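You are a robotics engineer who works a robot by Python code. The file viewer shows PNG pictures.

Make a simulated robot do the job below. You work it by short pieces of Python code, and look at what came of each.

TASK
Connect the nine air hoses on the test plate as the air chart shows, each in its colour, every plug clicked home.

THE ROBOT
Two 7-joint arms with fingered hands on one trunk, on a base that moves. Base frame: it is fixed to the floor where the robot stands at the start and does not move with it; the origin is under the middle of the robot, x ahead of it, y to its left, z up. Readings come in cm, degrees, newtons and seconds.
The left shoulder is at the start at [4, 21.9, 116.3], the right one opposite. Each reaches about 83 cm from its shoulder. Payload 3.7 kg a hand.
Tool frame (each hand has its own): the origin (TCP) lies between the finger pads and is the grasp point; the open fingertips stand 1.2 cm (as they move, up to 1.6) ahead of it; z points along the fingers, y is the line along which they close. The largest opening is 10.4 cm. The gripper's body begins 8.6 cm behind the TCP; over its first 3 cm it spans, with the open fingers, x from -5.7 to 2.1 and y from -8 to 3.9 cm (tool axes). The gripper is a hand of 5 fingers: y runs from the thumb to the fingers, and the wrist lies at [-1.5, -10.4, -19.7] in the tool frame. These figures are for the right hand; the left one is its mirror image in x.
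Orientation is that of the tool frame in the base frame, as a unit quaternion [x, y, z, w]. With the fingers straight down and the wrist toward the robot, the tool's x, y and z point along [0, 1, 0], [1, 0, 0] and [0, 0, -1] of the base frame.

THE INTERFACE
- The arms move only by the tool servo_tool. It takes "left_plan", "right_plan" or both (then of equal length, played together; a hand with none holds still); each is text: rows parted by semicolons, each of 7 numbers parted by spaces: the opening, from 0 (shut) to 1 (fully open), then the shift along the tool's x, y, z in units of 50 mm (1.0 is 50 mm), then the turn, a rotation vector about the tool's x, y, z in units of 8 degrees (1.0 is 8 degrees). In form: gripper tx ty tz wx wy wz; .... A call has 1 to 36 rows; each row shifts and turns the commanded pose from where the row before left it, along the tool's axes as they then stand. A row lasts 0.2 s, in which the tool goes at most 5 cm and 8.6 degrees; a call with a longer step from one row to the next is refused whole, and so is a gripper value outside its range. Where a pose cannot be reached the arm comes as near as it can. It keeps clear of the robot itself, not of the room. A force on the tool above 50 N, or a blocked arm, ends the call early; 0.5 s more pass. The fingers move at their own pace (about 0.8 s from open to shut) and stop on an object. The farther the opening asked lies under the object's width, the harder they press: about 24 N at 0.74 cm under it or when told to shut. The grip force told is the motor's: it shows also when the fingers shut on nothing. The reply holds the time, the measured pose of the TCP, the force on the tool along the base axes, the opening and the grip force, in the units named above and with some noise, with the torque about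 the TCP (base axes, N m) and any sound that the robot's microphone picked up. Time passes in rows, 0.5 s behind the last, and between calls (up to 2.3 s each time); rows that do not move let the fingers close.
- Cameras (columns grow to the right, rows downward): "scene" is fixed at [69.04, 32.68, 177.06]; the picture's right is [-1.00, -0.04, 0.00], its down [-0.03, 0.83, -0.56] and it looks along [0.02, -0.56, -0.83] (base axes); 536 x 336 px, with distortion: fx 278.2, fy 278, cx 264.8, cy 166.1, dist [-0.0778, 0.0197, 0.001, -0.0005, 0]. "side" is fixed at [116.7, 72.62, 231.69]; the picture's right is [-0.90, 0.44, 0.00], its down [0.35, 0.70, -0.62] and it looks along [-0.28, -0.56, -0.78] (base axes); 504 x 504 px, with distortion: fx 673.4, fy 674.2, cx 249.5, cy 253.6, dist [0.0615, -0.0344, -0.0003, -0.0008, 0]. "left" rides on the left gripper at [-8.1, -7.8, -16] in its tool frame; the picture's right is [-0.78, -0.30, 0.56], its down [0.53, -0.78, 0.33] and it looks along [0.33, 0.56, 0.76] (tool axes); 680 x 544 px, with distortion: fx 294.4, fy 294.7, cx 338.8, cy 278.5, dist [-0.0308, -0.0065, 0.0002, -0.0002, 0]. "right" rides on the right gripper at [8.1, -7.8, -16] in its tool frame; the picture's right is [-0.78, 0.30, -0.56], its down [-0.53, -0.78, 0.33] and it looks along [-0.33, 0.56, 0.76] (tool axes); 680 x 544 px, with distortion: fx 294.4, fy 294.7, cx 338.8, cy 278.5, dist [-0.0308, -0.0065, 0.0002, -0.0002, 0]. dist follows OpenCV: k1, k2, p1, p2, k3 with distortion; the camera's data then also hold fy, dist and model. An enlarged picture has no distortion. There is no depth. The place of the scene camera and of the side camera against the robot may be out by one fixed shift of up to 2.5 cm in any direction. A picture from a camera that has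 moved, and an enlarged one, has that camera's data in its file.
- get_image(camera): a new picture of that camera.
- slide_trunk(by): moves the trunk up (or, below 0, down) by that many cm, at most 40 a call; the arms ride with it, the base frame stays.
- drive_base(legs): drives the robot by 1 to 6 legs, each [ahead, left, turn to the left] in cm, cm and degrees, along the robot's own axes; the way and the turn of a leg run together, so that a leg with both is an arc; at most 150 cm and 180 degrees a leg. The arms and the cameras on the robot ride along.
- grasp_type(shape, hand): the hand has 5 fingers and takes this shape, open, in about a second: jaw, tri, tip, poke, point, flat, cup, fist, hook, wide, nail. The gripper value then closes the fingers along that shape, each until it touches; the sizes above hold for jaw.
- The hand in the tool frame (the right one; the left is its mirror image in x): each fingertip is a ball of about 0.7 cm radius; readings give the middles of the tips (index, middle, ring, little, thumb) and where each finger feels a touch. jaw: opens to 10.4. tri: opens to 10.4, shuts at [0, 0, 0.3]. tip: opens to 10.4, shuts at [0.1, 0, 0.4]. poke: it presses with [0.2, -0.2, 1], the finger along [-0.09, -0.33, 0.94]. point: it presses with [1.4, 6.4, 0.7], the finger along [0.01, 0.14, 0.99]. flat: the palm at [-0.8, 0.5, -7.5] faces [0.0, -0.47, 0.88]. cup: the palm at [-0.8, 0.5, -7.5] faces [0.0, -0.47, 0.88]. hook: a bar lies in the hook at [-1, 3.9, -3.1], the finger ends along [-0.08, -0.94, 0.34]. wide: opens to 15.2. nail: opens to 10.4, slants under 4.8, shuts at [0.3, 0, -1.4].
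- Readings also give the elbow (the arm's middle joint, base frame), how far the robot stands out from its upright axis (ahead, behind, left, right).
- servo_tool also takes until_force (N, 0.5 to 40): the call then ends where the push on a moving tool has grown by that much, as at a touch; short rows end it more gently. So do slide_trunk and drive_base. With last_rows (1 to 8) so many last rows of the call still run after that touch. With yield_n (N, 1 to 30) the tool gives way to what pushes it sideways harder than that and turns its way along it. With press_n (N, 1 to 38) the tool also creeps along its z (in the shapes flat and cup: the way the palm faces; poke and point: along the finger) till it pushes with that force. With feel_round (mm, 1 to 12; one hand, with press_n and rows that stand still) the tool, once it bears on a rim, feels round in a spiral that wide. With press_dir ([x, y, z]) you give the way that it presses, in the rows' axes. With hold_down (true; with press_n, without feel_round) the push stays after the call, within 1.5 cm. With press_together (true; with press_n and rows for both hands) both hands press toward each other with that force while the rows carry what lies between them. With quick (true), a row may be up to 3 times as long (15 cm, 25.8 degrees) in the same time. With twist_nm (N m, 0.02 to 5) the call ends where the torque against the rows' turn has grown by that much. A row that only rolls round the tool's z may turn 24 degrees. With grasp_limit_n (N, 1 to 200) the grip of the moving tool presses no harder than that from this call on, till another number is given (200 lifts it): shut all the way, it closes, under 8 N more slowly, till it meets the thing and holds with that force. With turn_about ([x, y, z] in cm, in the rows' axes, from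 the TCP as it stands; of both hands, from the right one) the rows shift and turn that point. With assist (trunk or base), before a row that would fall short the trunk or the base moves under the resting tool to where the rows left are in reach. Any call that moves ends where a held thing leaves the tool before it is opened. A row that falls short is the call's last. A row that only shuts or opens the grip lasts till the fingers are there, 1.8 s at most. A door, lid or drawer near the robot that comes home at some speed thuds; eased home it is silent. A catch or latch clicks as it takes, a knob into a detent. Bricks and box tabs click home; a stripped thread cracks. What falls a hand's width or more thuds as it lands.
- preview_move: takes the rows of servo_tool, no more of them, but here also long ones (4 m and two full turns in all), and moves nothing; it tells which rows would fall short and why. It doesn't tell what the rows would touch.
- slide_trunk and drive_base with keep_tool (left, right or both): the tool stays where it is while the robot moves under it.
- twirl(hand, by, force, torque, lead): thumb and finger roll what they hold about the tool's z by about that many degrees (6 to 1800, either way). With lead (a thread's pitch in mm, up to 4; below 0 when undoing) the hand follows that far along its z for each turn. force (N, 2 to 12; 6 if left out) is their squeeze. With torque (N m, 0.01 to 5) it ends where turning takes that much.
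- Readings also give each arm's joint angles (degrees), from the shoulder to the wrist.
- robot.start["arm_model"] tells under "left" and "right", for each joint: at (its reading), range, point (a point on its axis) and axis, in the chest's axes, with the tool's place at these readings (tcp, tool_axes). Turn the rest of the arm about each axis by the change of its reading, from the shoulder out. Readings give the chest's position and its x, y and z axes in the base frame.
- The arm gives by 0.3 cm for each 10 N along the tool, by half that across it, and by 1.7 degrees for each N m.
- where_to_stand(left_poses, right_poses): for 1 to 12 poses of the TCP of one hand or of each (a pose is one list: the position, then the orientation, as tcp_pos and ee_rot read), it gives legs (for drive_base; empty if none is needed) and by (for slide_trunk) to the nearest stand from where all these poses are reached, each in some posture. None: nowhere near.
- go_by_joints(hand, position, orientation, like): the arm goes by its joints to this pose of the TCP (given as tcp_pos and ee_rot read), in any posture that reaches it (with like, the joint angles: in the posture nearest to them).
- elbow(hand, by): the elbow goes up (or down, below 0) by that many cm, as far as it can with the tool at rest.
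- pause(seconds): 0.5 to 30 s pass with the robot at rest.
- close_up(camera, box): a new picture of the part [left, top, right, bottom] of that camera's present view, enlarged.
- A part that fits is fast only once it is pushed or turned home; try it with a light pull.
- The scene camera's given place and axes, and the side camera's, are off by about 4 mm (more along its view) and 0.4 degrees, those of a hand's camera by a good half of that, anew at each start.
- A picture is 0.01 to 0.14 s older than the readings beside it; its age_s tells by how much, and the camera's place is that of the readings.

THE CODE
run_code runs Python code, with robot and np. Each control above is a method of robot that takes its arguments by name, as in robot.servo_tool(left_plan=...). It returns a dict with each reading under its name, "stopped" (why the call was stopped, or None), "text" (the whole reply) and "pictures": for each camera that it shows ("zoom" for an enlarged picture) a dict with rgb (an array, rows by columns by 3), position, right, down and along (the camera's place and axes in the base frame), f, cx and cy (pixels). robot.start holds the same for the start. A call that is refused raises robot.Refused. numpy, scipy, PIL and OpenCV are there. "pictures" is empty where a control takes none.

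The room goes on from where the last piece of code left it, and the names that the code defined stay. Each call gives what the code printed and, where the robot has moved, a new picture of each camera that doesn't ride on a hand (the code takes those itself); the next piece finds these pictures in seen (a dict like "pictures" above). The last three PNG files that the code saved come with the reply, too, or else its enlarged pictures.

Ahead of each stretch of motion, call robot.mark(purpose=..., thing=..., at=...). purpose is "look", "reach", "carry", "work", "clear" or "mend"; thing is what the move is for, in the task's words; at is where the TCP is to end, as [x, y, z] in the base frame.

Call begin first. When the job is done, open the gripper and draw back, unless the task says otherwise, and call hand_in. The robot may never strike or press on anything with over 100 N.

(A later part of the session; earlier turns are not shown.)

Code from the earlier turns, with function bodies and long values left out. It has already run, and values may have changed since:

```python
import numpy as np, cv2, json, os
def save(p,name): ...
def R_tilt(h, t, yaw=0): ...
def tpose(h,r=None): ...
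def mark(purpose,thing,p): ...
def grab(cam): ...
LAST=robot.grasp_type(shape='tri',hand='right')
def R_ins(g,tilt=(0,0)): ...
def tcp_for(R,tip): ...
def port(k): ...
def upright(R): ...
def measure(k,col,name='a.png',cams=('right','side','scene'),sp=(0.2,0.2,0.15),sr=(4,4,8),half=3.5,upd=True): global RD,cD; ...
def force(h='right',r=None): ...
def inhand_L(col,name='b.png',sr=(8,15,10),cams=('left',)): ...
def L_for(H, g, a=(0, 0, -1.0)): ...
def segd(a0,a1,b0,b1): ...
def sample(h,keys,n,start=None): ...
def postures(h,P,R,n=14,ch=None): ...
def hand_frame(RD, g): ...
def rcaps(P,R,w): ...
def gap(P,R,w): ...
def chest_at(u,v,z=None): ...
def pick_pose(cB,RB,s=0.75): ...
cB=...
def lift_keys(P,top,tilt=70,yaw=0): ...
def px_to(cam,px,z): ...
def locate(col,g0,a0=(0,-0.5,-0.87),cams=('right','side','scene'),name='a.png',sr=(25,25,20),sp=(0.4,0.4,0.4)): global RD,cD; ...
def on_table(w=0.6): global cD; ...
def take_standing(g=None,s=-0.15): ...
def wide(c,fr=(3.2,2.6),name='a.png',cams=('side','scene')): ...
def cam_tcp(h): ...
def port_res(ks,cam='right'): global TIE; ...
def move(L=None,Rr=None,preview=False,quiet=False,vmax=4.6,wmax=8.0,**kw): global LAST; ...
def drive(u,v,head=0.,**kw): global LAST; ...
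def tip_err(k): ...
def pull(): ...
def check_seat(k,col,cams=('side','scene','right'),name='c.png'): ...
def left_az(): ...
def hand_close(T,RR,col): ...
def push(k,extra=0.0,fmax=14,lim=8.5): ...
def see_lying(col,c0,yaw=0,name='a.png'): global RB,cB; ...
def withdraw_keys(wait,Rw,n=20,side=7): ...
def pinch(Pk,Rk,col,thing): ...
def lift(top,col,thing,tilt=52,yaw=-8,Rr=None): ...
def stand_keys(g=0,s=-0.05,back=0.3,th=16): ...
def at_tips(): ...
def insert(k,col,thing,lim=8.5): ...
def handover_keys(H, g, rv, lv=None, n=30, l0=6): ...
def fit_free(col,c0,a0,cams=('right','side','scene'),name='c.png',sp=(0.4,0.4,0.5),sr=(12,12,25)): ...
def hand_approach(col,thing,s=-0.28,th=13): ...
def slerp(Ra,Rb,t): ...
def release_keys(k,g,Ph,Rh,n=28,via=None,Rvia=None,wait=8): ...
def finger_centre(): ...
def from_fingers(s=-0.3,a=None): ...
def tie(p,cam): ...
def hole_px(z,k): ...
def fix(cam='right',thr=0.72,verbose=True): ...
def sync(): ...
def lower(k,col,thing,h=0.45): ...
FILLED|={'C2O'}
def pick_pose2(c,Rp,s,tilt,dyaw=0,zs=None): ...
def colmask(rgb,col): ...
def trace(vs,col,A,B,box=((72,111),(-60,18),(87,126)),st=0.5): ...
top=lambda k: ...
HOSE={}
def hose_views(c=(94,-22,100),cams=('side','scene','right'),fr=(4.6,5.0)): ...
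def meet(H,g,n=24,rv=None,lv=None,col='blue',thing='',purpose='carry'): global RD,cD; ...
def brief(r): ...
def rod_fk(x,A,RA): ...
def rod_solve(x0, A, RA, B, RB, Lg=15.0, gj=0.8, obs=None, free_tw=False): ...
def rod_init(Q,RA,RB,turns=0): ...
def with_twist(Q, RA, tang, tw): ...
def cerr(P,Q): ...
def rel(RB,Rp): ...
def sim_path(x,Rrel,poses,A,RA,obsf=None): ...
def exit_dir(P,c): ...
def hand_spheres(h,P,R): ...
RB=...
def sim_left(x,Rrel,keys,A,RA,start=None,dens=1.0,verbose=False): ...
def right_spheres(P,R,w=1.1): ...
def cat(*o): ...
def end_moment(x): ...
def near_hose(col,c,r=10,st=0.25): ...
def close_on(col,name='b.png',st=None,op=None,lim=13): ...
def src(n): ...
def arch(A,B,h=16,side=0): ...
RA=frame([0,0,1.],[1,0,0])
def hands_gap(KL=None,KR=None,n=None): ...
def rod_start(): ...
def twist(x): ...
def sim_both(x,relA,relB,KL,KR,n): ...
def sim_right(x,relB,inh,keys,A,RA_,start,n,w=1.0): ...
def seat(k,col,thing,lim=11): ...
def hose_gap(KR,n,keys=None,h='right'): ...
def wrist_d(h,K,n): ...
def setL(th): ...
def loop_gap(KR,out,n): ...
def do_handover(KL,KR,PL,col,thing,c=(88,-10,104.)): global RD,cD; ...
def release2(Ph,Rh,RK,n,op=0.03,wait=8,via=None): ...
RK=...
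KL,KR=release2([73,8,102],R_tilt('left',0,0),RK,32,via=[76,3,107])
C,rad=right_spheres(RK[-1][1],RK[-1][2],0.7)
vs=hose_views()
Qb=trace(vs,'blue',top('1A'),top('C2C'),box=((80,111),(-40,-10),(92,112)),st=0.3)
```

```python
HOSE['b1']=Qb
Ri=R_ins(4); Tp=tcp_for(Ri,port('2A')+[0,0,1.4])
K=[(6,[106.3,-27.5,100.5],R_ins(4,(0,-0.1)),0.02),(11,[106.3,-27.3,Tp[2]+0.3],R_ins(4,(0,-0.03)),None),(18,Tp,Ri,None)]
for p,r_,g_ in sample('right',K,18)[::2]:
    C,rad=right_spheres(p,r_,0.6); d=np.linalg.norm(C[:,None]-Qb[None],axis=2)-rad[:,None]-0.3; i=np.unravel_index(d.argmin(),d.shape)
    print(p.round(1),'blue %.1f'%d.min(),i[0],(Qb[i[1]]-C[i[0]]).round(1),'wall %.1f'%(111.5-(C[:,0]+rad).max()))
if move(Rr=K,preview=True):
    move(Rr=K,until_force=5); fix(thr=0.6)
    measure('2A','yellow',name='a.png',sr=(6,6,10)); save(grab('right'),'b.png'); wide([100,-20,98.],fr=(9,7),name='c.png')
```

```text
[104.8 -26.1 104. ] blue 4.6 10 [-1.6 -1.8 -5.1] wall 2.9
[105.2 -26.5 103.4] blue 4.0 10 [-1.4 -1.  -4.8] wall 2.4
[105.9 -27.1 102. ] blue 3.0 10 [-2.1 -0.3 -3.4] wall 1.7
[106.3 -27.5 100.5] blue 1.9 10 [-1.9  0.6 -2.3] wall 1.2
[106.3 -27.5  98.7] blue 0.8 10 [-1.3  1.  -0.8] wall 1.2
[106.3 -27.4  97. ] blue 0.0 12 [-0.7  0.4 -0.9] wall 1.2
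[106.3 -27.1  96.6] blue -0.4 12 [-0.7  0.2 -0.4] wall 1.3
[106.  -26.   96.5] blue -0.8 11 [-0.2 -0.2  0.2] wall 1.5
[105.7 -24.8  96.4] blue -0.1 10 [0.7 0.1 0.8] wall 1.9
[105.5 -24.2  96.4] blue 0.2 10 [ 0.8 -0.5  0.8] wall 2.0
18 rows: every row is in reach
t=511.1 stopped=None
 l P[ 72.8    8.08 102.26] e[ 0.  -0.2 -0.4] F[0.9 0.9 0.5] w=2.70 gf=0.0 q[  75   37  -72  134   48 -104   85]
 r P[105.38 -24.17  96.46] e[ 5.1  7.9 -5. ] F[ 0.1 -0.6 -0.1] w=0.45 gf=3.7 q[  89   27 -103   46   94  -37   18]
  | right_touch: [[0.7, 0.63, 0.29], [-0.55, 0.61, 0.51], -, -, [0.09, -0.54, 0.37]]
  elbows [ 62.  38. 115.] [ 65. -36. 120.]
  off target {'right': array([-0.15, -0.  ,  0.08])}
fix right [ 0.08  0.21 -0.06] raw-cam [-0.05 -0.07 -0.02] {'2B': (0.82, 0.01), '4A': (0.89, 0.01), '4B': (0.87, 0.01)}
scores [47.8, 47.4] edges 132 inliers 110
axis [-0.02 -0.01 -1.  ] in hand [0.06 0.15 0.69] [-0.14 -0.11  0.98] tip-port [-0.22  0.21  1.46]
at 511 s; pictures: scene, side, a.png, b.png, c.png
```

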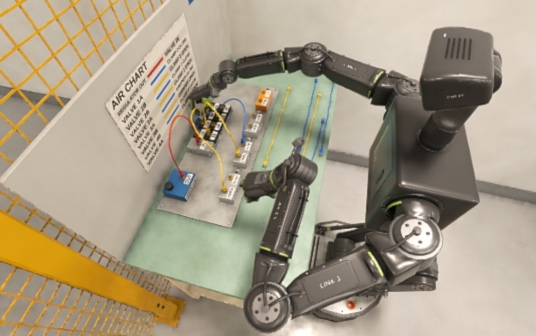

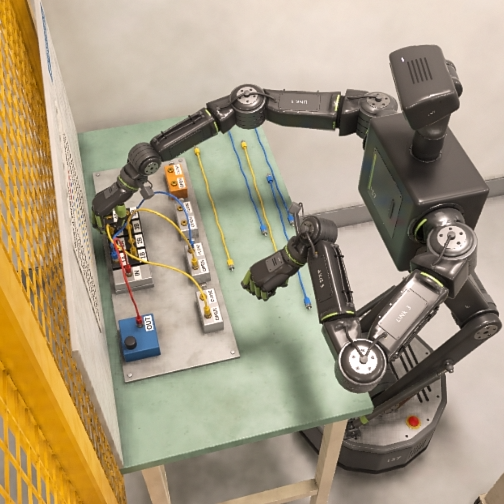

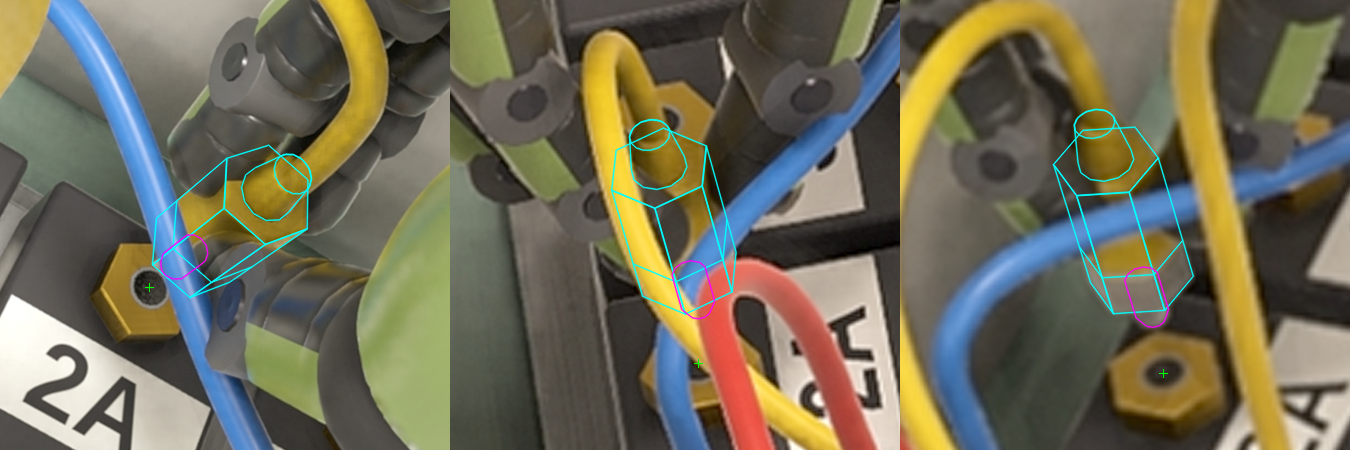

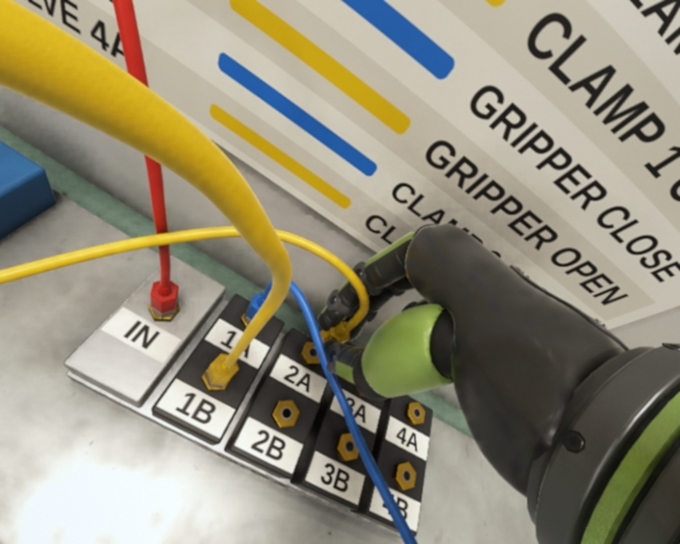

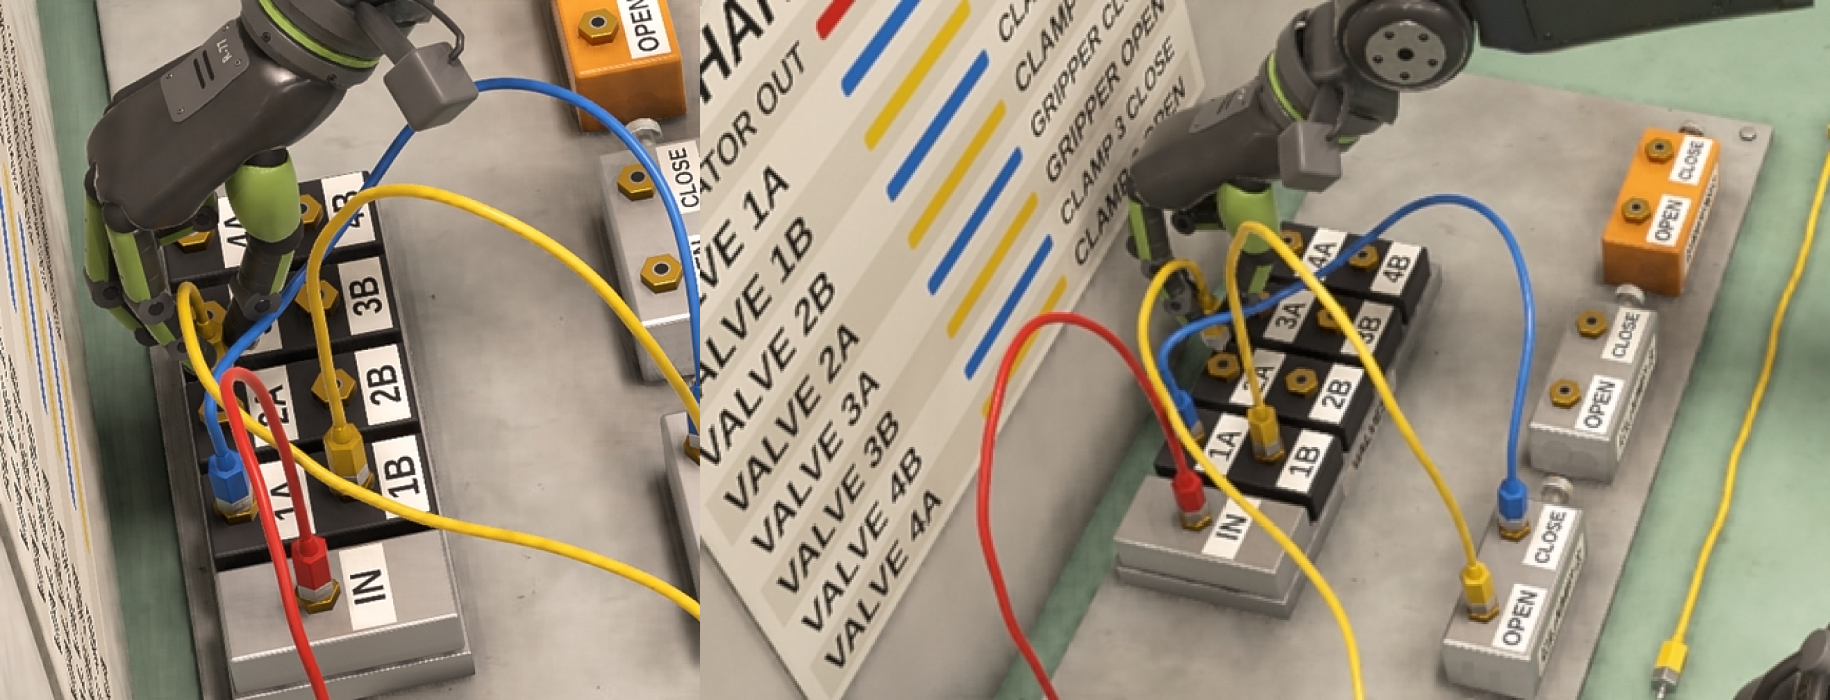

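```python
seat('2A','yellow','yellow hose plug into valve 2A',lim=12)
```

```text
fix right [-0.01  0.03 -0.03] raw-cam [-0.02 -0.06  0.01] {'2B': (0.84, 0.0), '4A': (0.89, 0.01), '4B': (0.87, 0.01)}
scores [44.4, 44.4] edges 132 inliers 106
axis [ 0.    0.01 -1.  ] in hand [0.05 0.16 0.75] [-0.13 -0.1   0.99] tip-port [-0.06 -0.06  0.42]
err [-0.06 -0.06  0.42] [ 0.22 -0.06 -0.2 ]
t=515.5 stopped=None
 l P[ 72.77   8.12 102.26] e[ 0.  -0.3 -0.4] F[0.2 0.2 0. ] w=2.70 gf=0.1 q[  74   37  -72  133   48 -104   85]
 r P[105.68 -24.25  93.78] e[ 4.8  8.2 -6.6] F[0.2 0.1 7.1] w=0.37 gf=3.1 q[  86   27 -104   44   94  -32   18]
  | right_touch: [[0.62, 0.77, 0.16], [-0.58, 0.63, 0.41], -, -, [0.11, -0.51, 0.36]]
  elbows [ 62.  38. 115.] [ 65. -36. 119.]
  off target {'right': array([ 0.21, -0.04,  0.58])}
[ 0.9   0.72  0.37 -0.94  0.89  0.35 -0.03 -1.09  0.32]
snap False
scores [41.5, 41.4] edges 109 inliers 91
axis [-0.04 -0.   -1.  ] in hand [0.14 0.27 0.14] [-0.14 -0.15  0.98] tip-port [ 0.03 -0.05 -0.59]
at 515 s; pictures: scene, side, a.png, b.png, c.png
```

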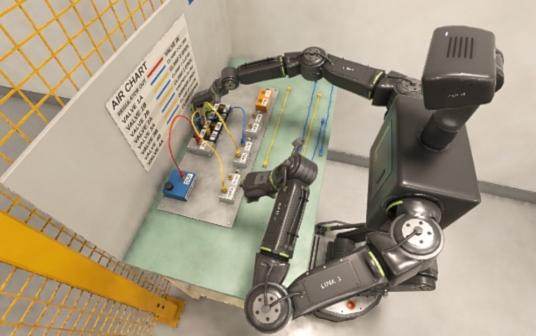

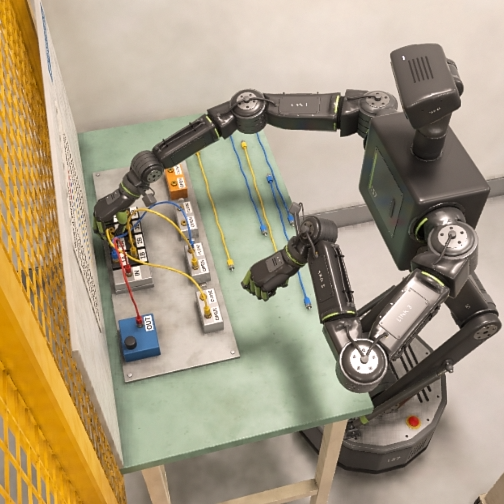

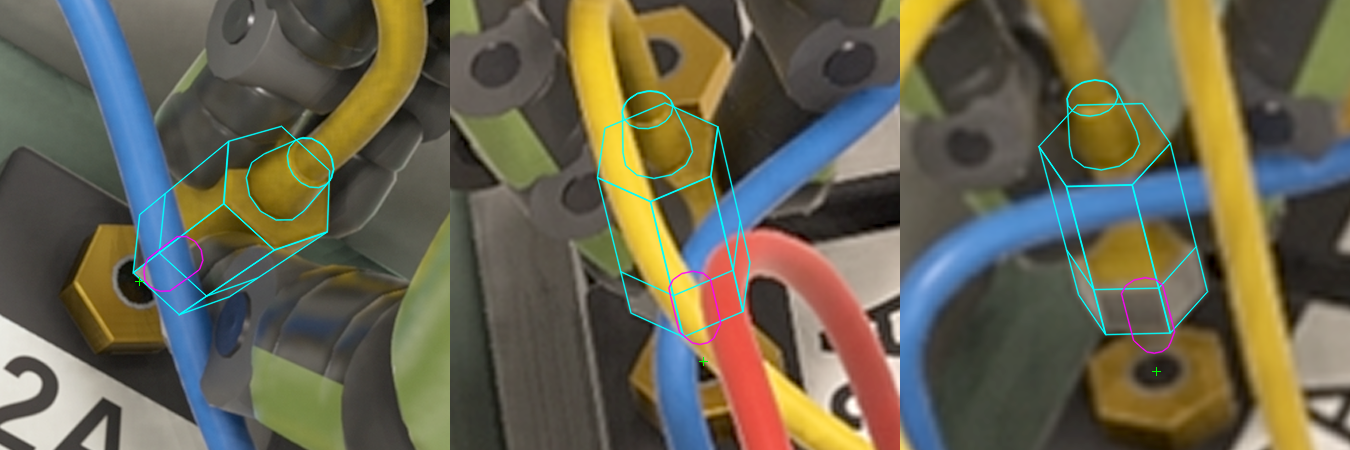

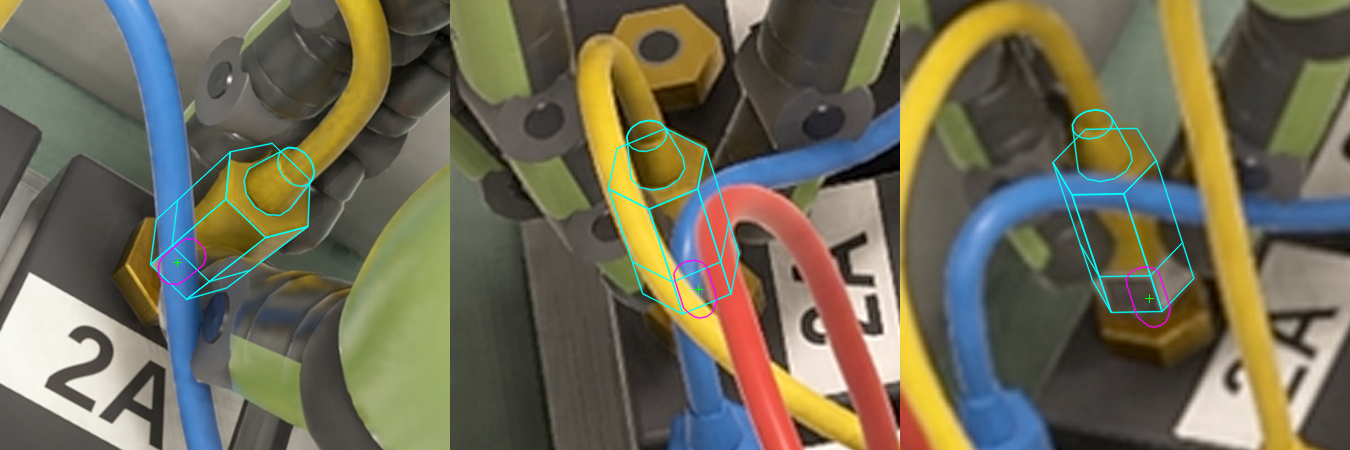

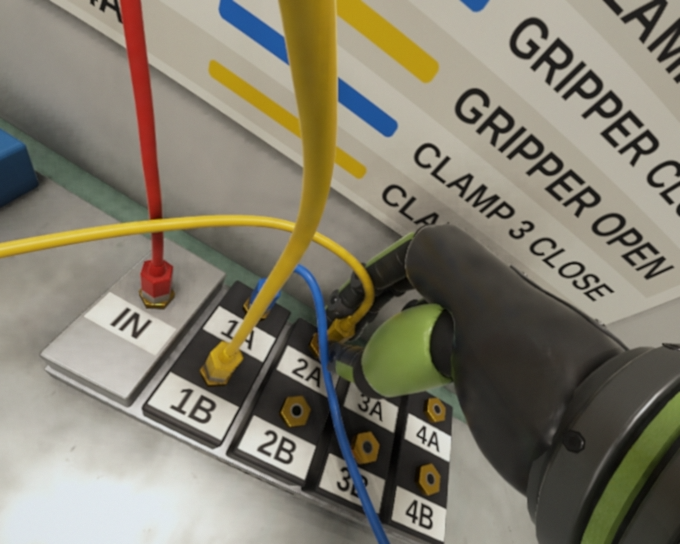

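```python
P,R=tpose('right')
r=move(Rr=[(1,P,R,0.0),(2,P,R,0.0),(8,P+[-0.12,0,-0.85],R,0.0)],until_force=9,grasp_limit_n=12); print(np.array(LAST['right_fingertips'])[[0,1,4]].ravel())
if 'snap' in r['text']: pull(); FILLED.add('2A')
measure('2A','yellow',name='b.png',upd=False,sp=(0.2,0.2,0.4)); save(grab('right'),'c.png')
```

```text
t=517.3 stopped=None
 l P[ 72.74   8.14 102.26] e[ 0.  -0.3 -0.5] F[ 0.2 -0.1  0.3] w=2.70 gf=0.1 q[  74   37  -72  133   48 -104   84]
 r P[105.57 -24.36  93.35] e[ 4.8  8.3 -6.9] F[-0.8 -1.4 11.4] w=0.22 gf=11.7 q[  85   27 -103   44   94  -32   18]
  | right_touch: [[0.64, 0.57, 0.35], [-0.42, 0.61, 0.74], -, -, [-0.01, -0.51, 0.38]]
  | heard: snap
  elbows [ 62.  38. 115.] [ 65. -36. 118.]
  off target {'right': array([ 0.01, -0.11,  0.41])}
[ 0.96  0.66  0.52 -0.94  0.89  0.35 -0.03 -0.91  0.31]
pull [ 3.28 -0.88 -2.01] moved [-0.03  0.05  0.08] w 0.11 []
scores [35.9, 35.8] edges 110 inliers 92
axis [-0.03  0.06 -1.  ] in hand [0.15 0.33 0.19] [-0.08 -0.13  0.99] tip-port [-0.01  0.06 -0.98]
at 519 s; pictures: scene, side, b.png, c.png
```

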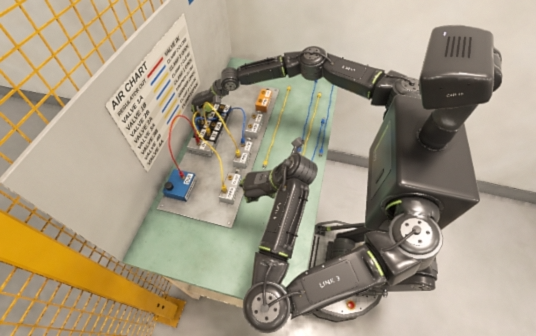

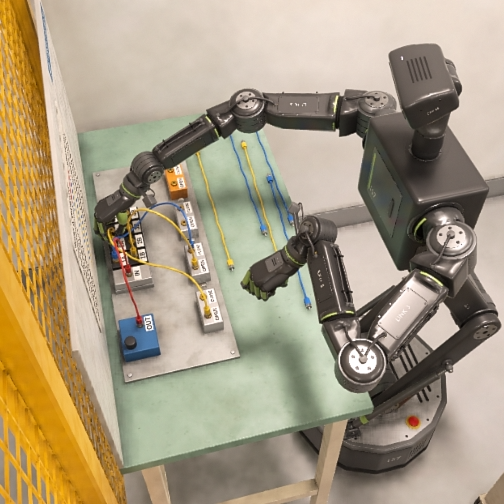

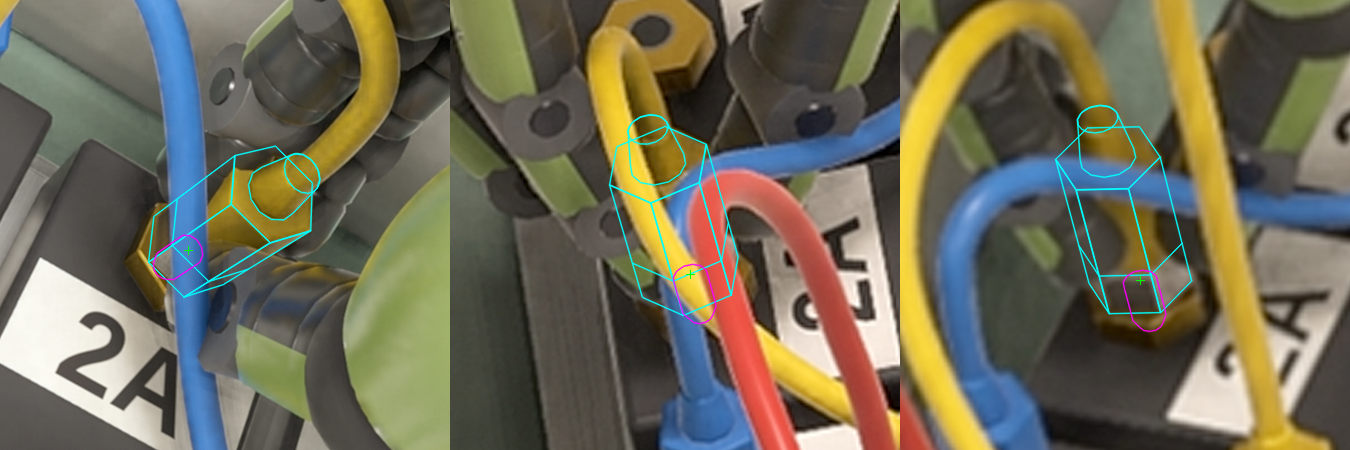

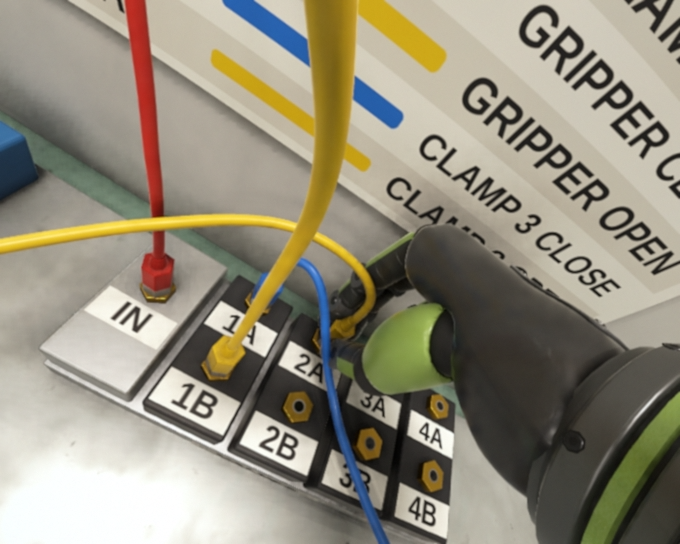

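```python
P,R=tpose('right'); Rw=R_tilt('right',0,0)
mark('clear','yellow hose plug in valve 2A',[80,-27,106])
r=move(Rr=[(2,P+[0,0,-0.2],R,0.23),(4,P+[0,0,-0.2],R,0.23),(8,P+[-0.1,-0.7,2.4],R,None),(16,P+[-0.5,-2.5,8],R,None)],until_force=4)
if r['stopped'] is None:
    move(Rr=[(5,[102,-27.5,108],slerp(R,Rw,0.3),None),(11,[90,-27,109],Rw,None),(19,[75,-22,104],Rw,0.25)])
wide([95,-15,100.],fr=(5.6,4.4),name='a.png'); save(grab('right'),'b.png'); check_seat('2A','yellow',cams=('side','scene'),name='c.png');
```

```text
t=523.3 stopped=None
 l P[ 72.79   8.08 102.25] e[ 0.2 -0.3 -0.4] F[ 0.4 -0.8  0.2] w=2.70 gf=0.1 q[  76   37  -72  133   49 -104   85]
 r P[105.04 -26.77 101.64] e[ 4.8  8.1 -6.3] F[ 0.6 -0.1 -0.4] w=2.68 gf=0.2 q[  95   32 -103   50   96  -40   17]
  elbows [ 62.  38. 115.] [ 64. -39. 123.]
  off target {'right': array([-0.  ,  0.04,  0.22])}
t=528.3 stopped=None
 l P[ 72.76   8.01 102.26] e[ 0.1 -0.2 -0.4] F[-0.1 -0.3  0. ] w=2.70 gf=0.0 q[  75   37  -73  133   48 -103   85]
 r P[ 74.87 -22.27 103.96] e[0.3 0.1 0.1] F[ 0.1 -0.2 -0.1] w=2.34 gf=0.0 q[ 118   61 -116  133   62  -69   79]
  elbows [ 62.  38. 115.] [ 52. -50. 128.]
  off target {'right': array([-0.13, -0.27, -0.04])}
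scores [63.7, 63.6] edges 145 inliers 106
2A tip-port [-0.   -0.07 -1.  ]
at 528 s; pictures: scene, side, a.png, b.png, c.png
```

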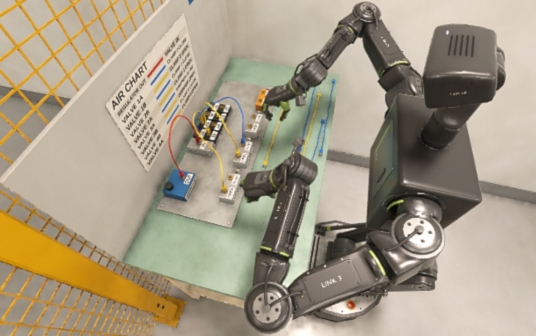

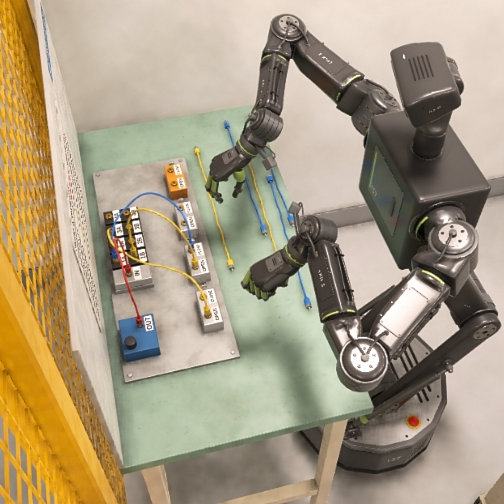

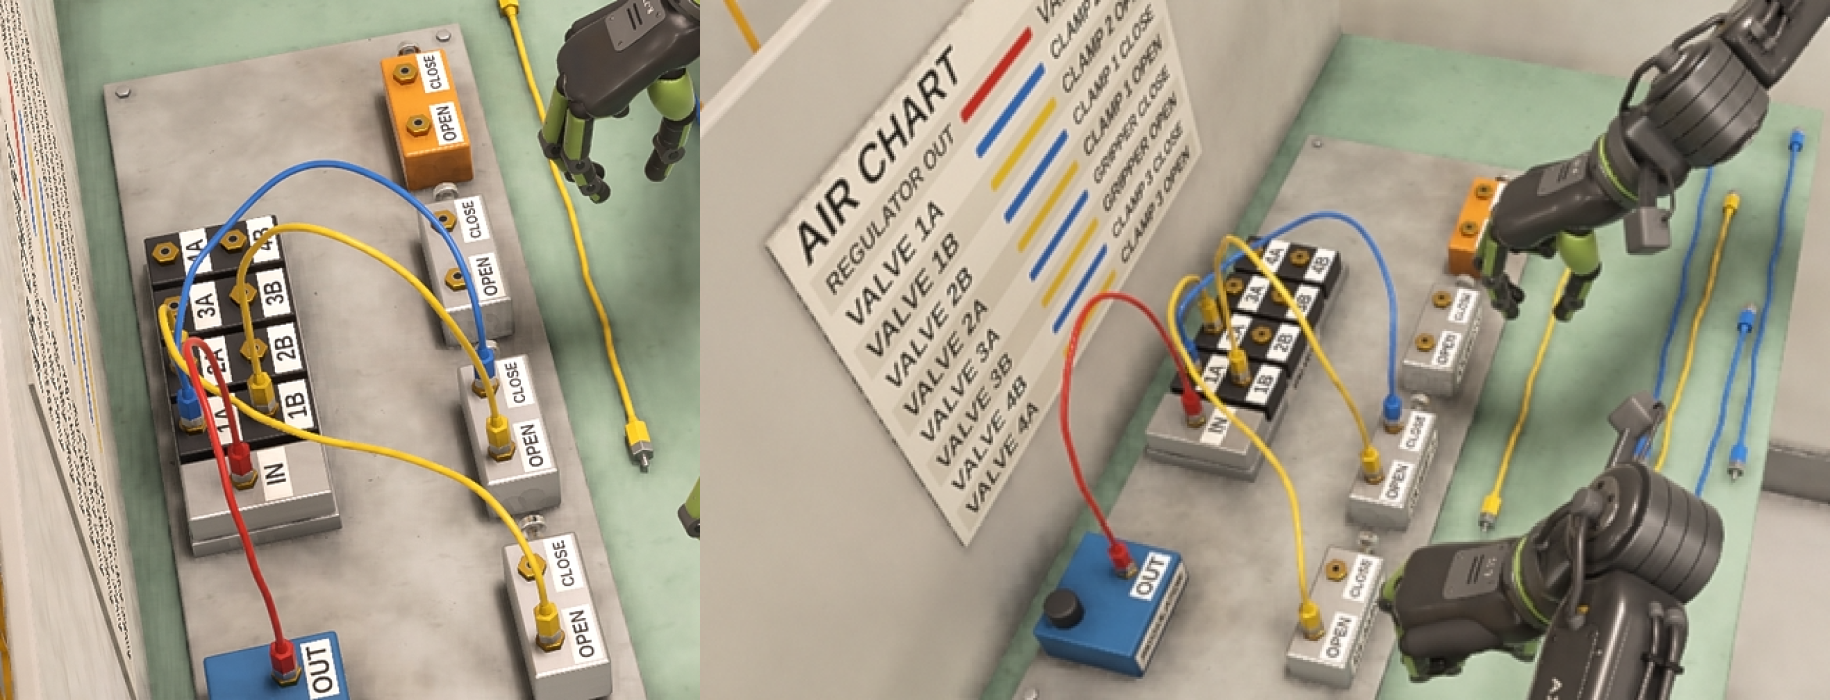

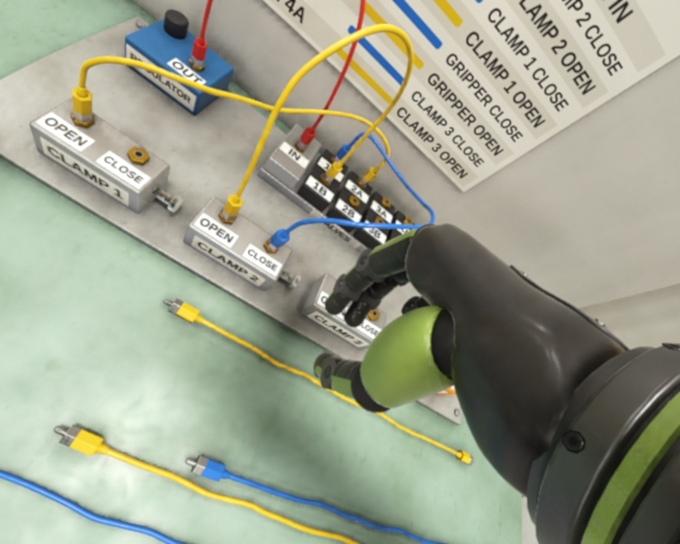

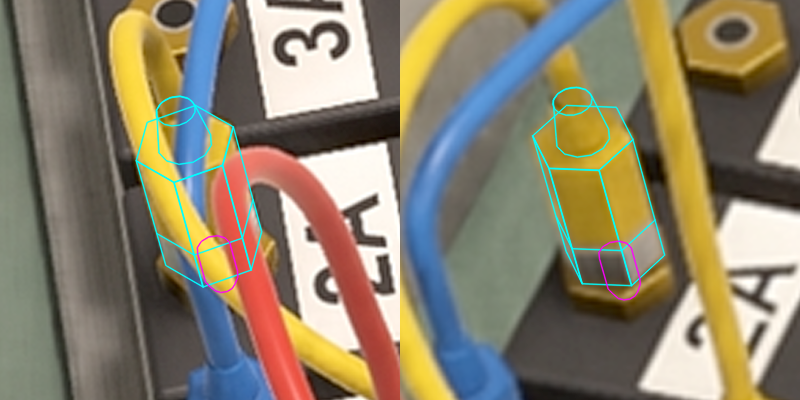

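```python
vs=hose_views(c=(94,-12,100))
HOSE['y2']=trace(vs,'yellow',top('2A'),top('C1O'),box=((80,111),(-28,8),(92,106))); HOSE['b1']=trace(vs,'blue',top('1A'),top('C2C'))
Rk=R_tilt('left',0,0)
for bu,bv in((24,0),(26,0),(28,0),(28,-4),(27,-4),(27,-8)):
    ch=chest_at(bu,bv); o=[]
    tests=[('left',[60.2,4.3,85.4],Rk),('left',[61,9,110],R_tilt('left',40,-8)),('left',[63,14,131.3],R_tilt('left',52,-8)),('right',[62,0,89],R_tilt('right',14,0)),('right',[62,0,89],R_tilt('right',14,-30)),('right',port('C1C')+[0,0,2.5],R_tilt('right',-10,30)),
           ('left',[76,19,122],R_tilt('left',28,0)),('left',)+L_for([76,-16,108],-52),('right',[76,-16,108],R_tilt('right',-12,-52)),('right',[101,-32,97],R_tilt('right',-8,5)),('right',port('2B')+[0,0,2.3],R_tilt('right',-8,5))]
    for h,p,r_ in tests:
        s=postures(h,np.array(p,float),r_,n=5,ch=ch); o.append(s[0][0] if s else None)
    print(bu,bv,o)
```

```text
yellow len 41.1 [[106, -24, 95], [106, -23, 98], [106, -20, 99], [105, -17, 99], [102, -14, 98], [100, -12, 98], [97, -10, 98], [94, -8, 99], [92, -5, 99], [90, -3, 99], [88, 0, 99], [87, 3, 98], [86, 4, 95]]
blue len 40.8 [[106, -19, 95], [106, -20, 98], [105, -24, 98], [103, -27, 98], [101, -29, 99], [98, -30, 100], [96, -30, 102], [92, -29, 102], [90, -26, 102], [88, -23, 102], [87, -21, 101], [86, -18, 98], [86, -17, 95]]
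24 0 [18, 18, 9, 18, 15, 41, 20, 18, 20, None, None]
26 0 [15, 15, 8, 17, 15, 44, 19, 19, 19, None, None]
28 0 [11, 12, 7, 16, 14, 47, 18, 19, 18, 10, 28]
28 -4 [8, 6, 6, 16, 10, 41, 17, 24, 19, 25, 31]
27 -4 [10, 7, 7, 16, 11, 40, 18, 24, 19, 8, 20]
27 -8 [7, 2, 6, 12, 5, 33, 18, 30, 20, 20, 21]
at 528 s; pictures: 2337_zoom.png, 2339_zoom.png
```

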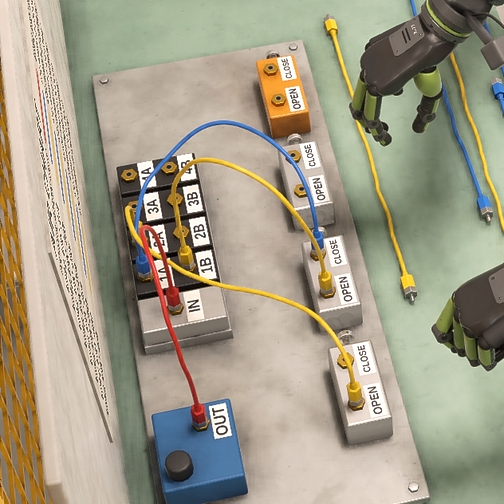

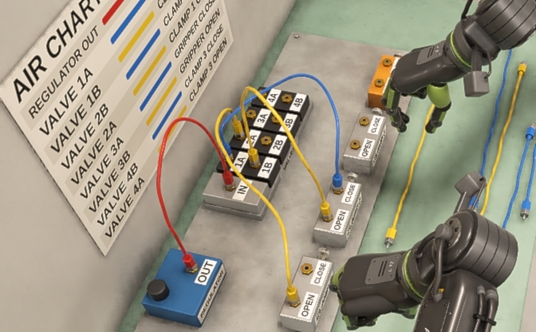

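```python
for lg in(9,9.5,10):
  for gj in(0.6,1.0):
    x,RB_=with_twist(HOSE['y2'][::-1],RA,[0,0,-1.],300); x,Pq=rod_solve(x,top('C1O'),RA,top('2A'),RB_,lg,gj); print(lg,gj,'y2 err %.2f'%cerr(Pq,HOSE['y2']),Pq[::2].round().astype(int).tolist())
LG=9.5;GJ=0.8
for tw in(180,240,300):
  for side in(-4,4):
    x,RB_=with_twist(arch(top('C1C'),top('2B'),12,side),RA,[0,0,-1.],tw); x,Pq=rod_solve(x,top('C1C'),RA,top('2B'),RB_,LG,GJ); print(tw,side,Pq[::2].round().astype(int).tolist())
```

```text
9 0.6 y2 err 0.64 [[86, 4, 95], [88, 1, 99], [91, -4, 99], [96, -7, 98], [101, -11, 98], [105, -15, 99], [106, -21, 99], [106, -24, 95]]
9 1.0 y2 err 1.65 [[86, 4, 95], [87, 0, 99], [89, -5, 98], [93, -9, 95], [99, -11, 95], [103, -15, 97], [105, -20, 99], [106, -24, 95]]
9.5 0.6 y2 err 2.05 [[86, 4, 95], [87, 1, 100], [89, -4, 102], [93, -8, 101], [98, -12, 101], [102, -16, 102], [105, -21, 100], [106, -24, 95]]
9.5 1.0 y2 err 1.16 [[86, 4, 95], [87, 0, 99], [89, -5, 98], [93, -9, 97], [99, -11, 97], [103, -15, 98], [105, -20, 99], [106, -24, 95]]
10 0.6 y2 err 2.35 [[86, 4, 95], [87, 2, 100], [90, -3, 102], [94, -8, 102], [98, -12, 102], [102, -17, 102], [105, -21, 100], [106, -24, 95]]
10 1.0 y2 err 0.94 [[86, 4, 95], [87, 1, 99], [89, -5, 99], [93, -9, 98], [99, -11, 98], [103, -15, 99], [105, -20, 99], [106, -24, 95]]
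180 -4 [[86, -2, 95], [85, -3, 100], [84, -8, 103], [85, -14, 104], [88, -19, 104], [93, -21, 103], [98, -23, 100], [101, -24, 95]]
180 4 [[86, -2, 95], [89, -2, 100], [94, -4, 103], [99, -7, 104], [103, -12, 104], [104, -17, 103], [102, -22, 100], [101, -24, 95]]
240 -4 [[86, -2, 95], [84, -3, 100], [82, -8, 102], [83, -14, 102], [87, -18, 101], [93, -21, 101], [98, -23, 100], [101, -24, 95]]
240 4 [[86, -2, 95], [89, -3, 100], [95, -5, 101], [100, -7, 101], [104, -11, 102], [105, -17, 102], [103, -22, 100], [101, -24, 95]]
300 -4 [[86, -2, 95], [84, -3, 100], [81, -8, 101], [82, -14, 99], [87, -17, 98], [93, -20, 99], [98, -22, 99], [101, -24, 95]]
300 4 [[86, -2, 95], [89, -3, 99], [95, -6, 99], [100, -8, 99], [105, -12, 99], [106, -17, 101], [103, -22, 100], [101, -24, 95]]
at 528 s; pictures: none, as the robot has not moved
```

```python
mark('reach','blue hose for valve 2B',[60.2,4.3,85.3]); drive(28.3,-1.1)
see_lying('blue',(60.2,3.2),0,name='c.png')
Pk,Rk=pick_pose(cB,RB,s=0.85); print(Pk,Rk[:,1])
K=[(12,[Pk[0],Pk[1],91.5],Rk,0.25)]
if move(L=K,preview=True):
    move(L=K); see_lying('blue',cB[:2],0,name='a.png'); save(grab('left'),'b.png')
    Pk,Rk=pick_pose(cB,RB,s=0.85); print(Pk)
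```

```text
base (array([27.94, -1.2 ,  0.  ]), -12.1) [27.15, -7.31, 121.5]
t=529.8 stopped=None
 l P[ 68.44   8.   102.23] e[ 0.1 -0.2 -0.3] F[ 0.5 -0.3  0.7] w=2.70 gf=0.1 q[  75   37  -73  133   48 -103   85]
 r P[ 70.56 -22.23 103.97] e[0.3 0.1 0.1] F[-0.2  0.7  0.5] w=2.34 gf=0.0 q[ 118   60 -116  133   62  -69   79]
  elbows [ 58.  38. 115.] [ 48. -50. 129.]
scores [93.7, 93.4] edges 174 inliers 142
[60.38  3.4  86.65] [ 0.05  1.   -0.  ]
[60.43  4.5  86.  ] [ 1.   -0.05  0.  ]
12 rows: every row is in reach
t=532.4 stopped=None
 l P[60.64  4.39 91.42] e[-2.9  0.2 -0.1] F[-0.6  0.7 -0.3] w=2.70 gf=0.1 q[  61   30  -91  140   25 -106   97]
 r P[ 70.82 -22.18 103.93] e[0.4 0.1 0.1] F[-0.3  0.4 -0.2] w=2.34 gf=0.0 q[ 118   60 -116  133   62  -69   79]
  elbows [ 57.  35. 108.] [ 48. -50. 129.]
  off target {'left': array([ 0.21, -0.11, -0.08])}
scores [70.5, 69.9] edges 189 inliers 145
[60.32  3.41 86.65] [ 0.02  1.   -0.02]
[60.34  4.5  86.  ]
at 532 s; pictures: scene, side, c.png, a.png, b.png
```

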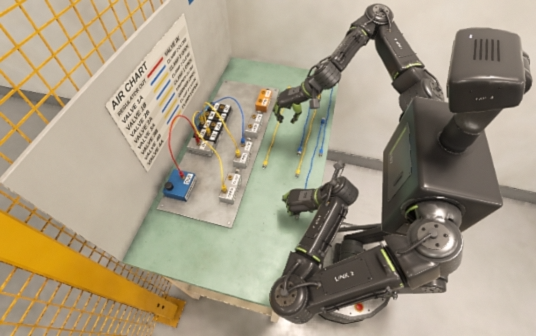

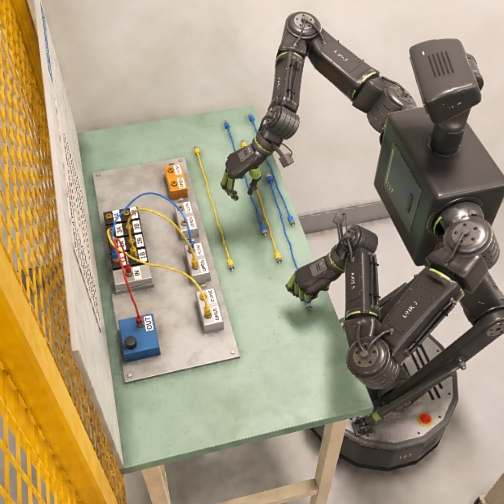

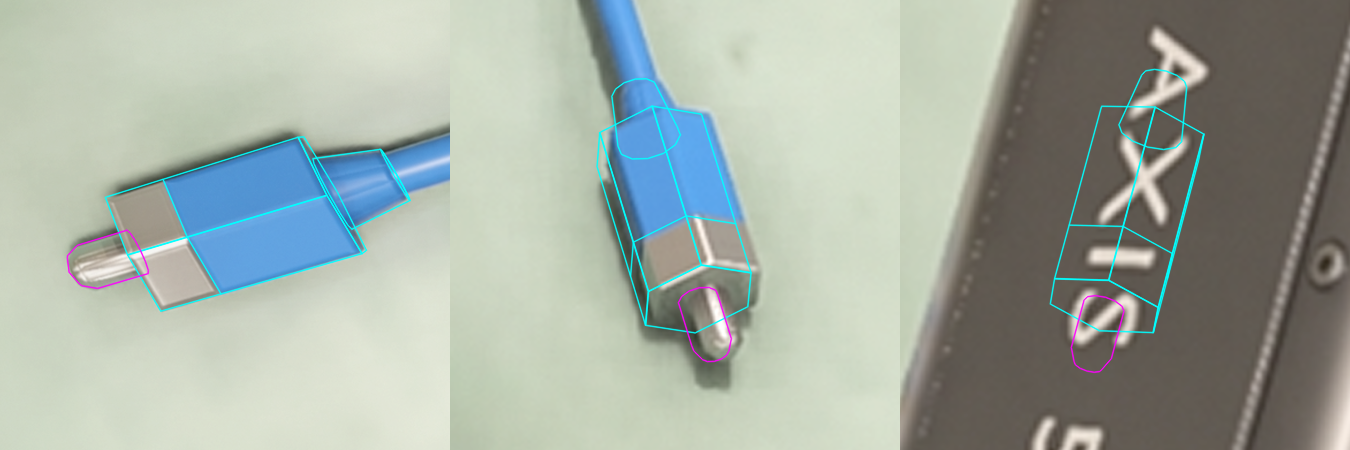

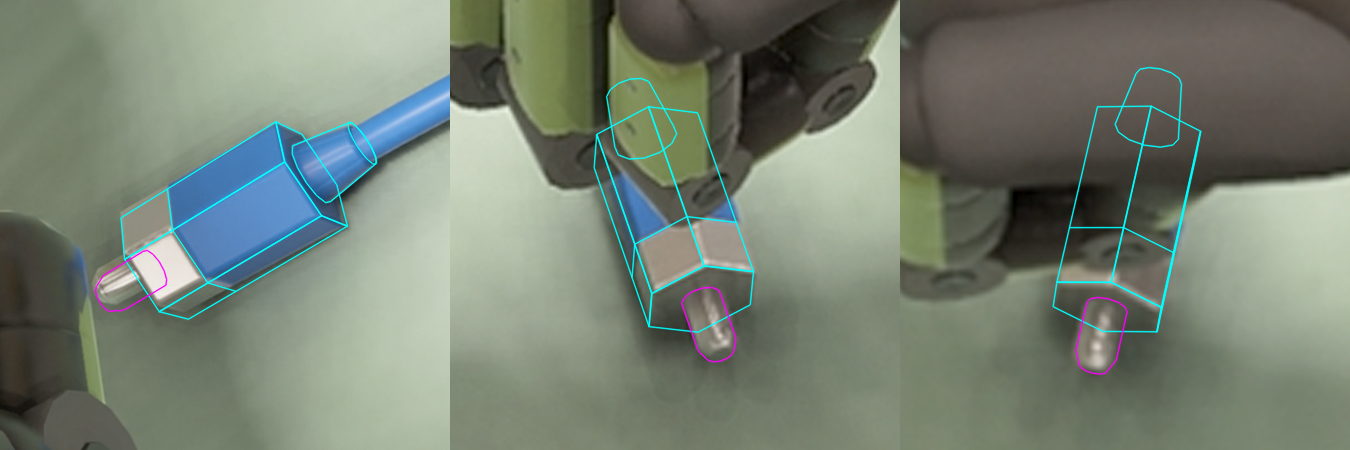

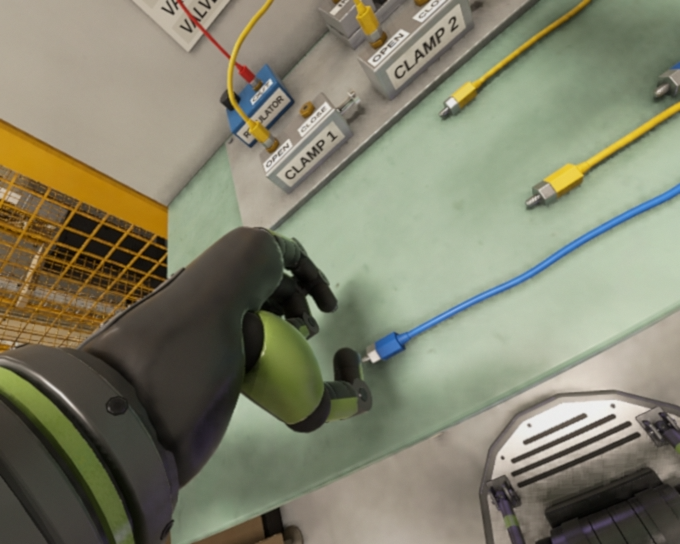

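```python
K=[(7,Pk+[0,0,0.7],Rk,0.25)]
if move(L=K,preview=True):
    move(L=K,quiet=True); print(tpose('left')[0],force('left'))
    pinch(Pk,Rk,'blue','blue hose for valve 2B'); save(grab('left'),'b.png')
    P,R=tpose('left'); tp=[65,15,131.3]; K=lift_keys(P,tp,52,-8); print(hands_gap(K),wrist_d('left',K,28)); move(L=K,preview=True)
```

```text
7 rows: every row is in reach
[60.26  4.47 86.74] [0.74 0.36 0.6 ]
[60.44  4.44 85.25] [-0.12 -1.36  1.4 ] stopped in row 4 (left hand): the force on the tool changed by as much as was asked; the commanded pose now lies on the row's line, as far along as the tool got
[60.49  4.4  85.29] w 1.01 13.9 [-0.4   1.05 -1.58 -0.3  -1.38 -1.47]
scores [43.6, 43.6] edges 83 inliers 79
left in hand [-1.16 -0.03 -1.38] theta 90.6 swivel 4.7 axis [0.1  0.99 0.01]
[19.4 19.5 19.4 19.  18.2 17.3 16.3 15.  13.9 12.9 12.  10.9 10.   9.3  9.   9.1  9.4 10.  10.9 12.  13.  14.  14.7 15.2 15.7 16.1 16.5 16.7 16.8] [26. 26. 26. 25. 25. 25. 26. 26. 26. 27. 27. 28. 29. 29. 30. 31. 32. 33. 34. 35. 36. 37. 37. 38. 38. 39. 39. 39. 39.]
28 rows: every row is in reach
at 538 s; pictures: scene, side, a.png, b.png
```

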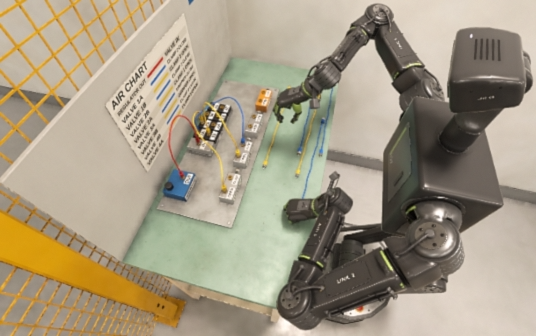

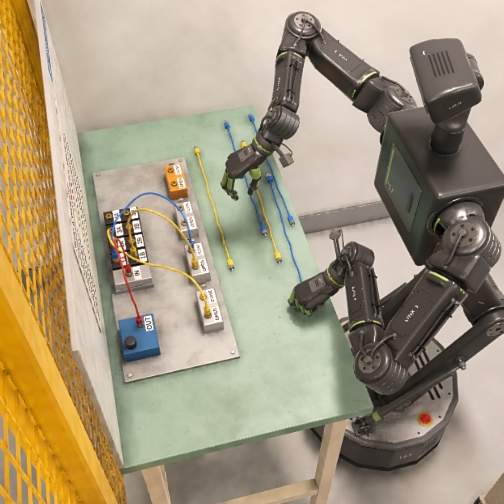

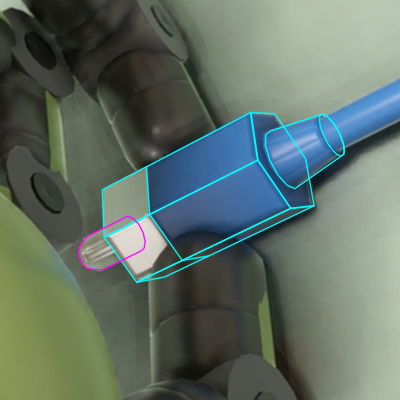

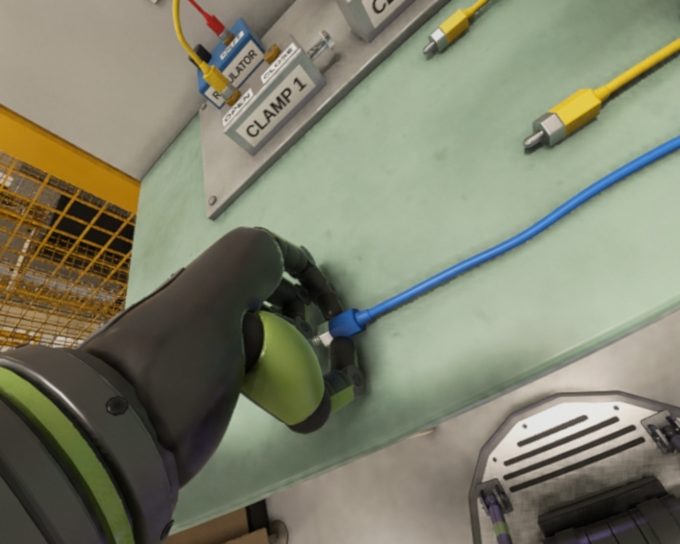

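```python
lift([65,15,131.1],'blue','blue hose for valve 2B'); wide([63,0,94.],fr=(7,5.5),name='c.png')
```

```text
28 rows: every row is in reach
t=544.6 stopped=None
 l P[ 64.79  15.14 130.95] e[-7.5 51.8 -0.2] F[-0.1  0.3 -0.8] w=0.69 gf=24.0 q[ 155   22 -107  117   95 -107   50]
 r P[ 70.82 -22.2  103.92] e[0.4 0.1 0.1] F[ 0.5  0.3 -0.3] w=2.34 gf=0.0 q[ 118   60 -116  133   62  -69   79]
  | left_touch: [[-0.26, 0.57, -1.36], -, -, -, [-0.3, -0.85, -1.4]]
  elbows [ 45.  30. 148.] [ 48. -50. 128.]
  off target {'left': array([-0.21,  0.14, -0.15])}
[-0.28  1.05 -1.44 -0.39 -1.28 -1.46]
scores [40.7, 40.5] edges 82 inliers 74
left in hand [-1.24  0.   -1.38] theta 91.7 swivel -0.2 axis [0.07 0.59 0.8 ]
at 545 s; pictures: scene, side, a.png, b.png, c.png
```

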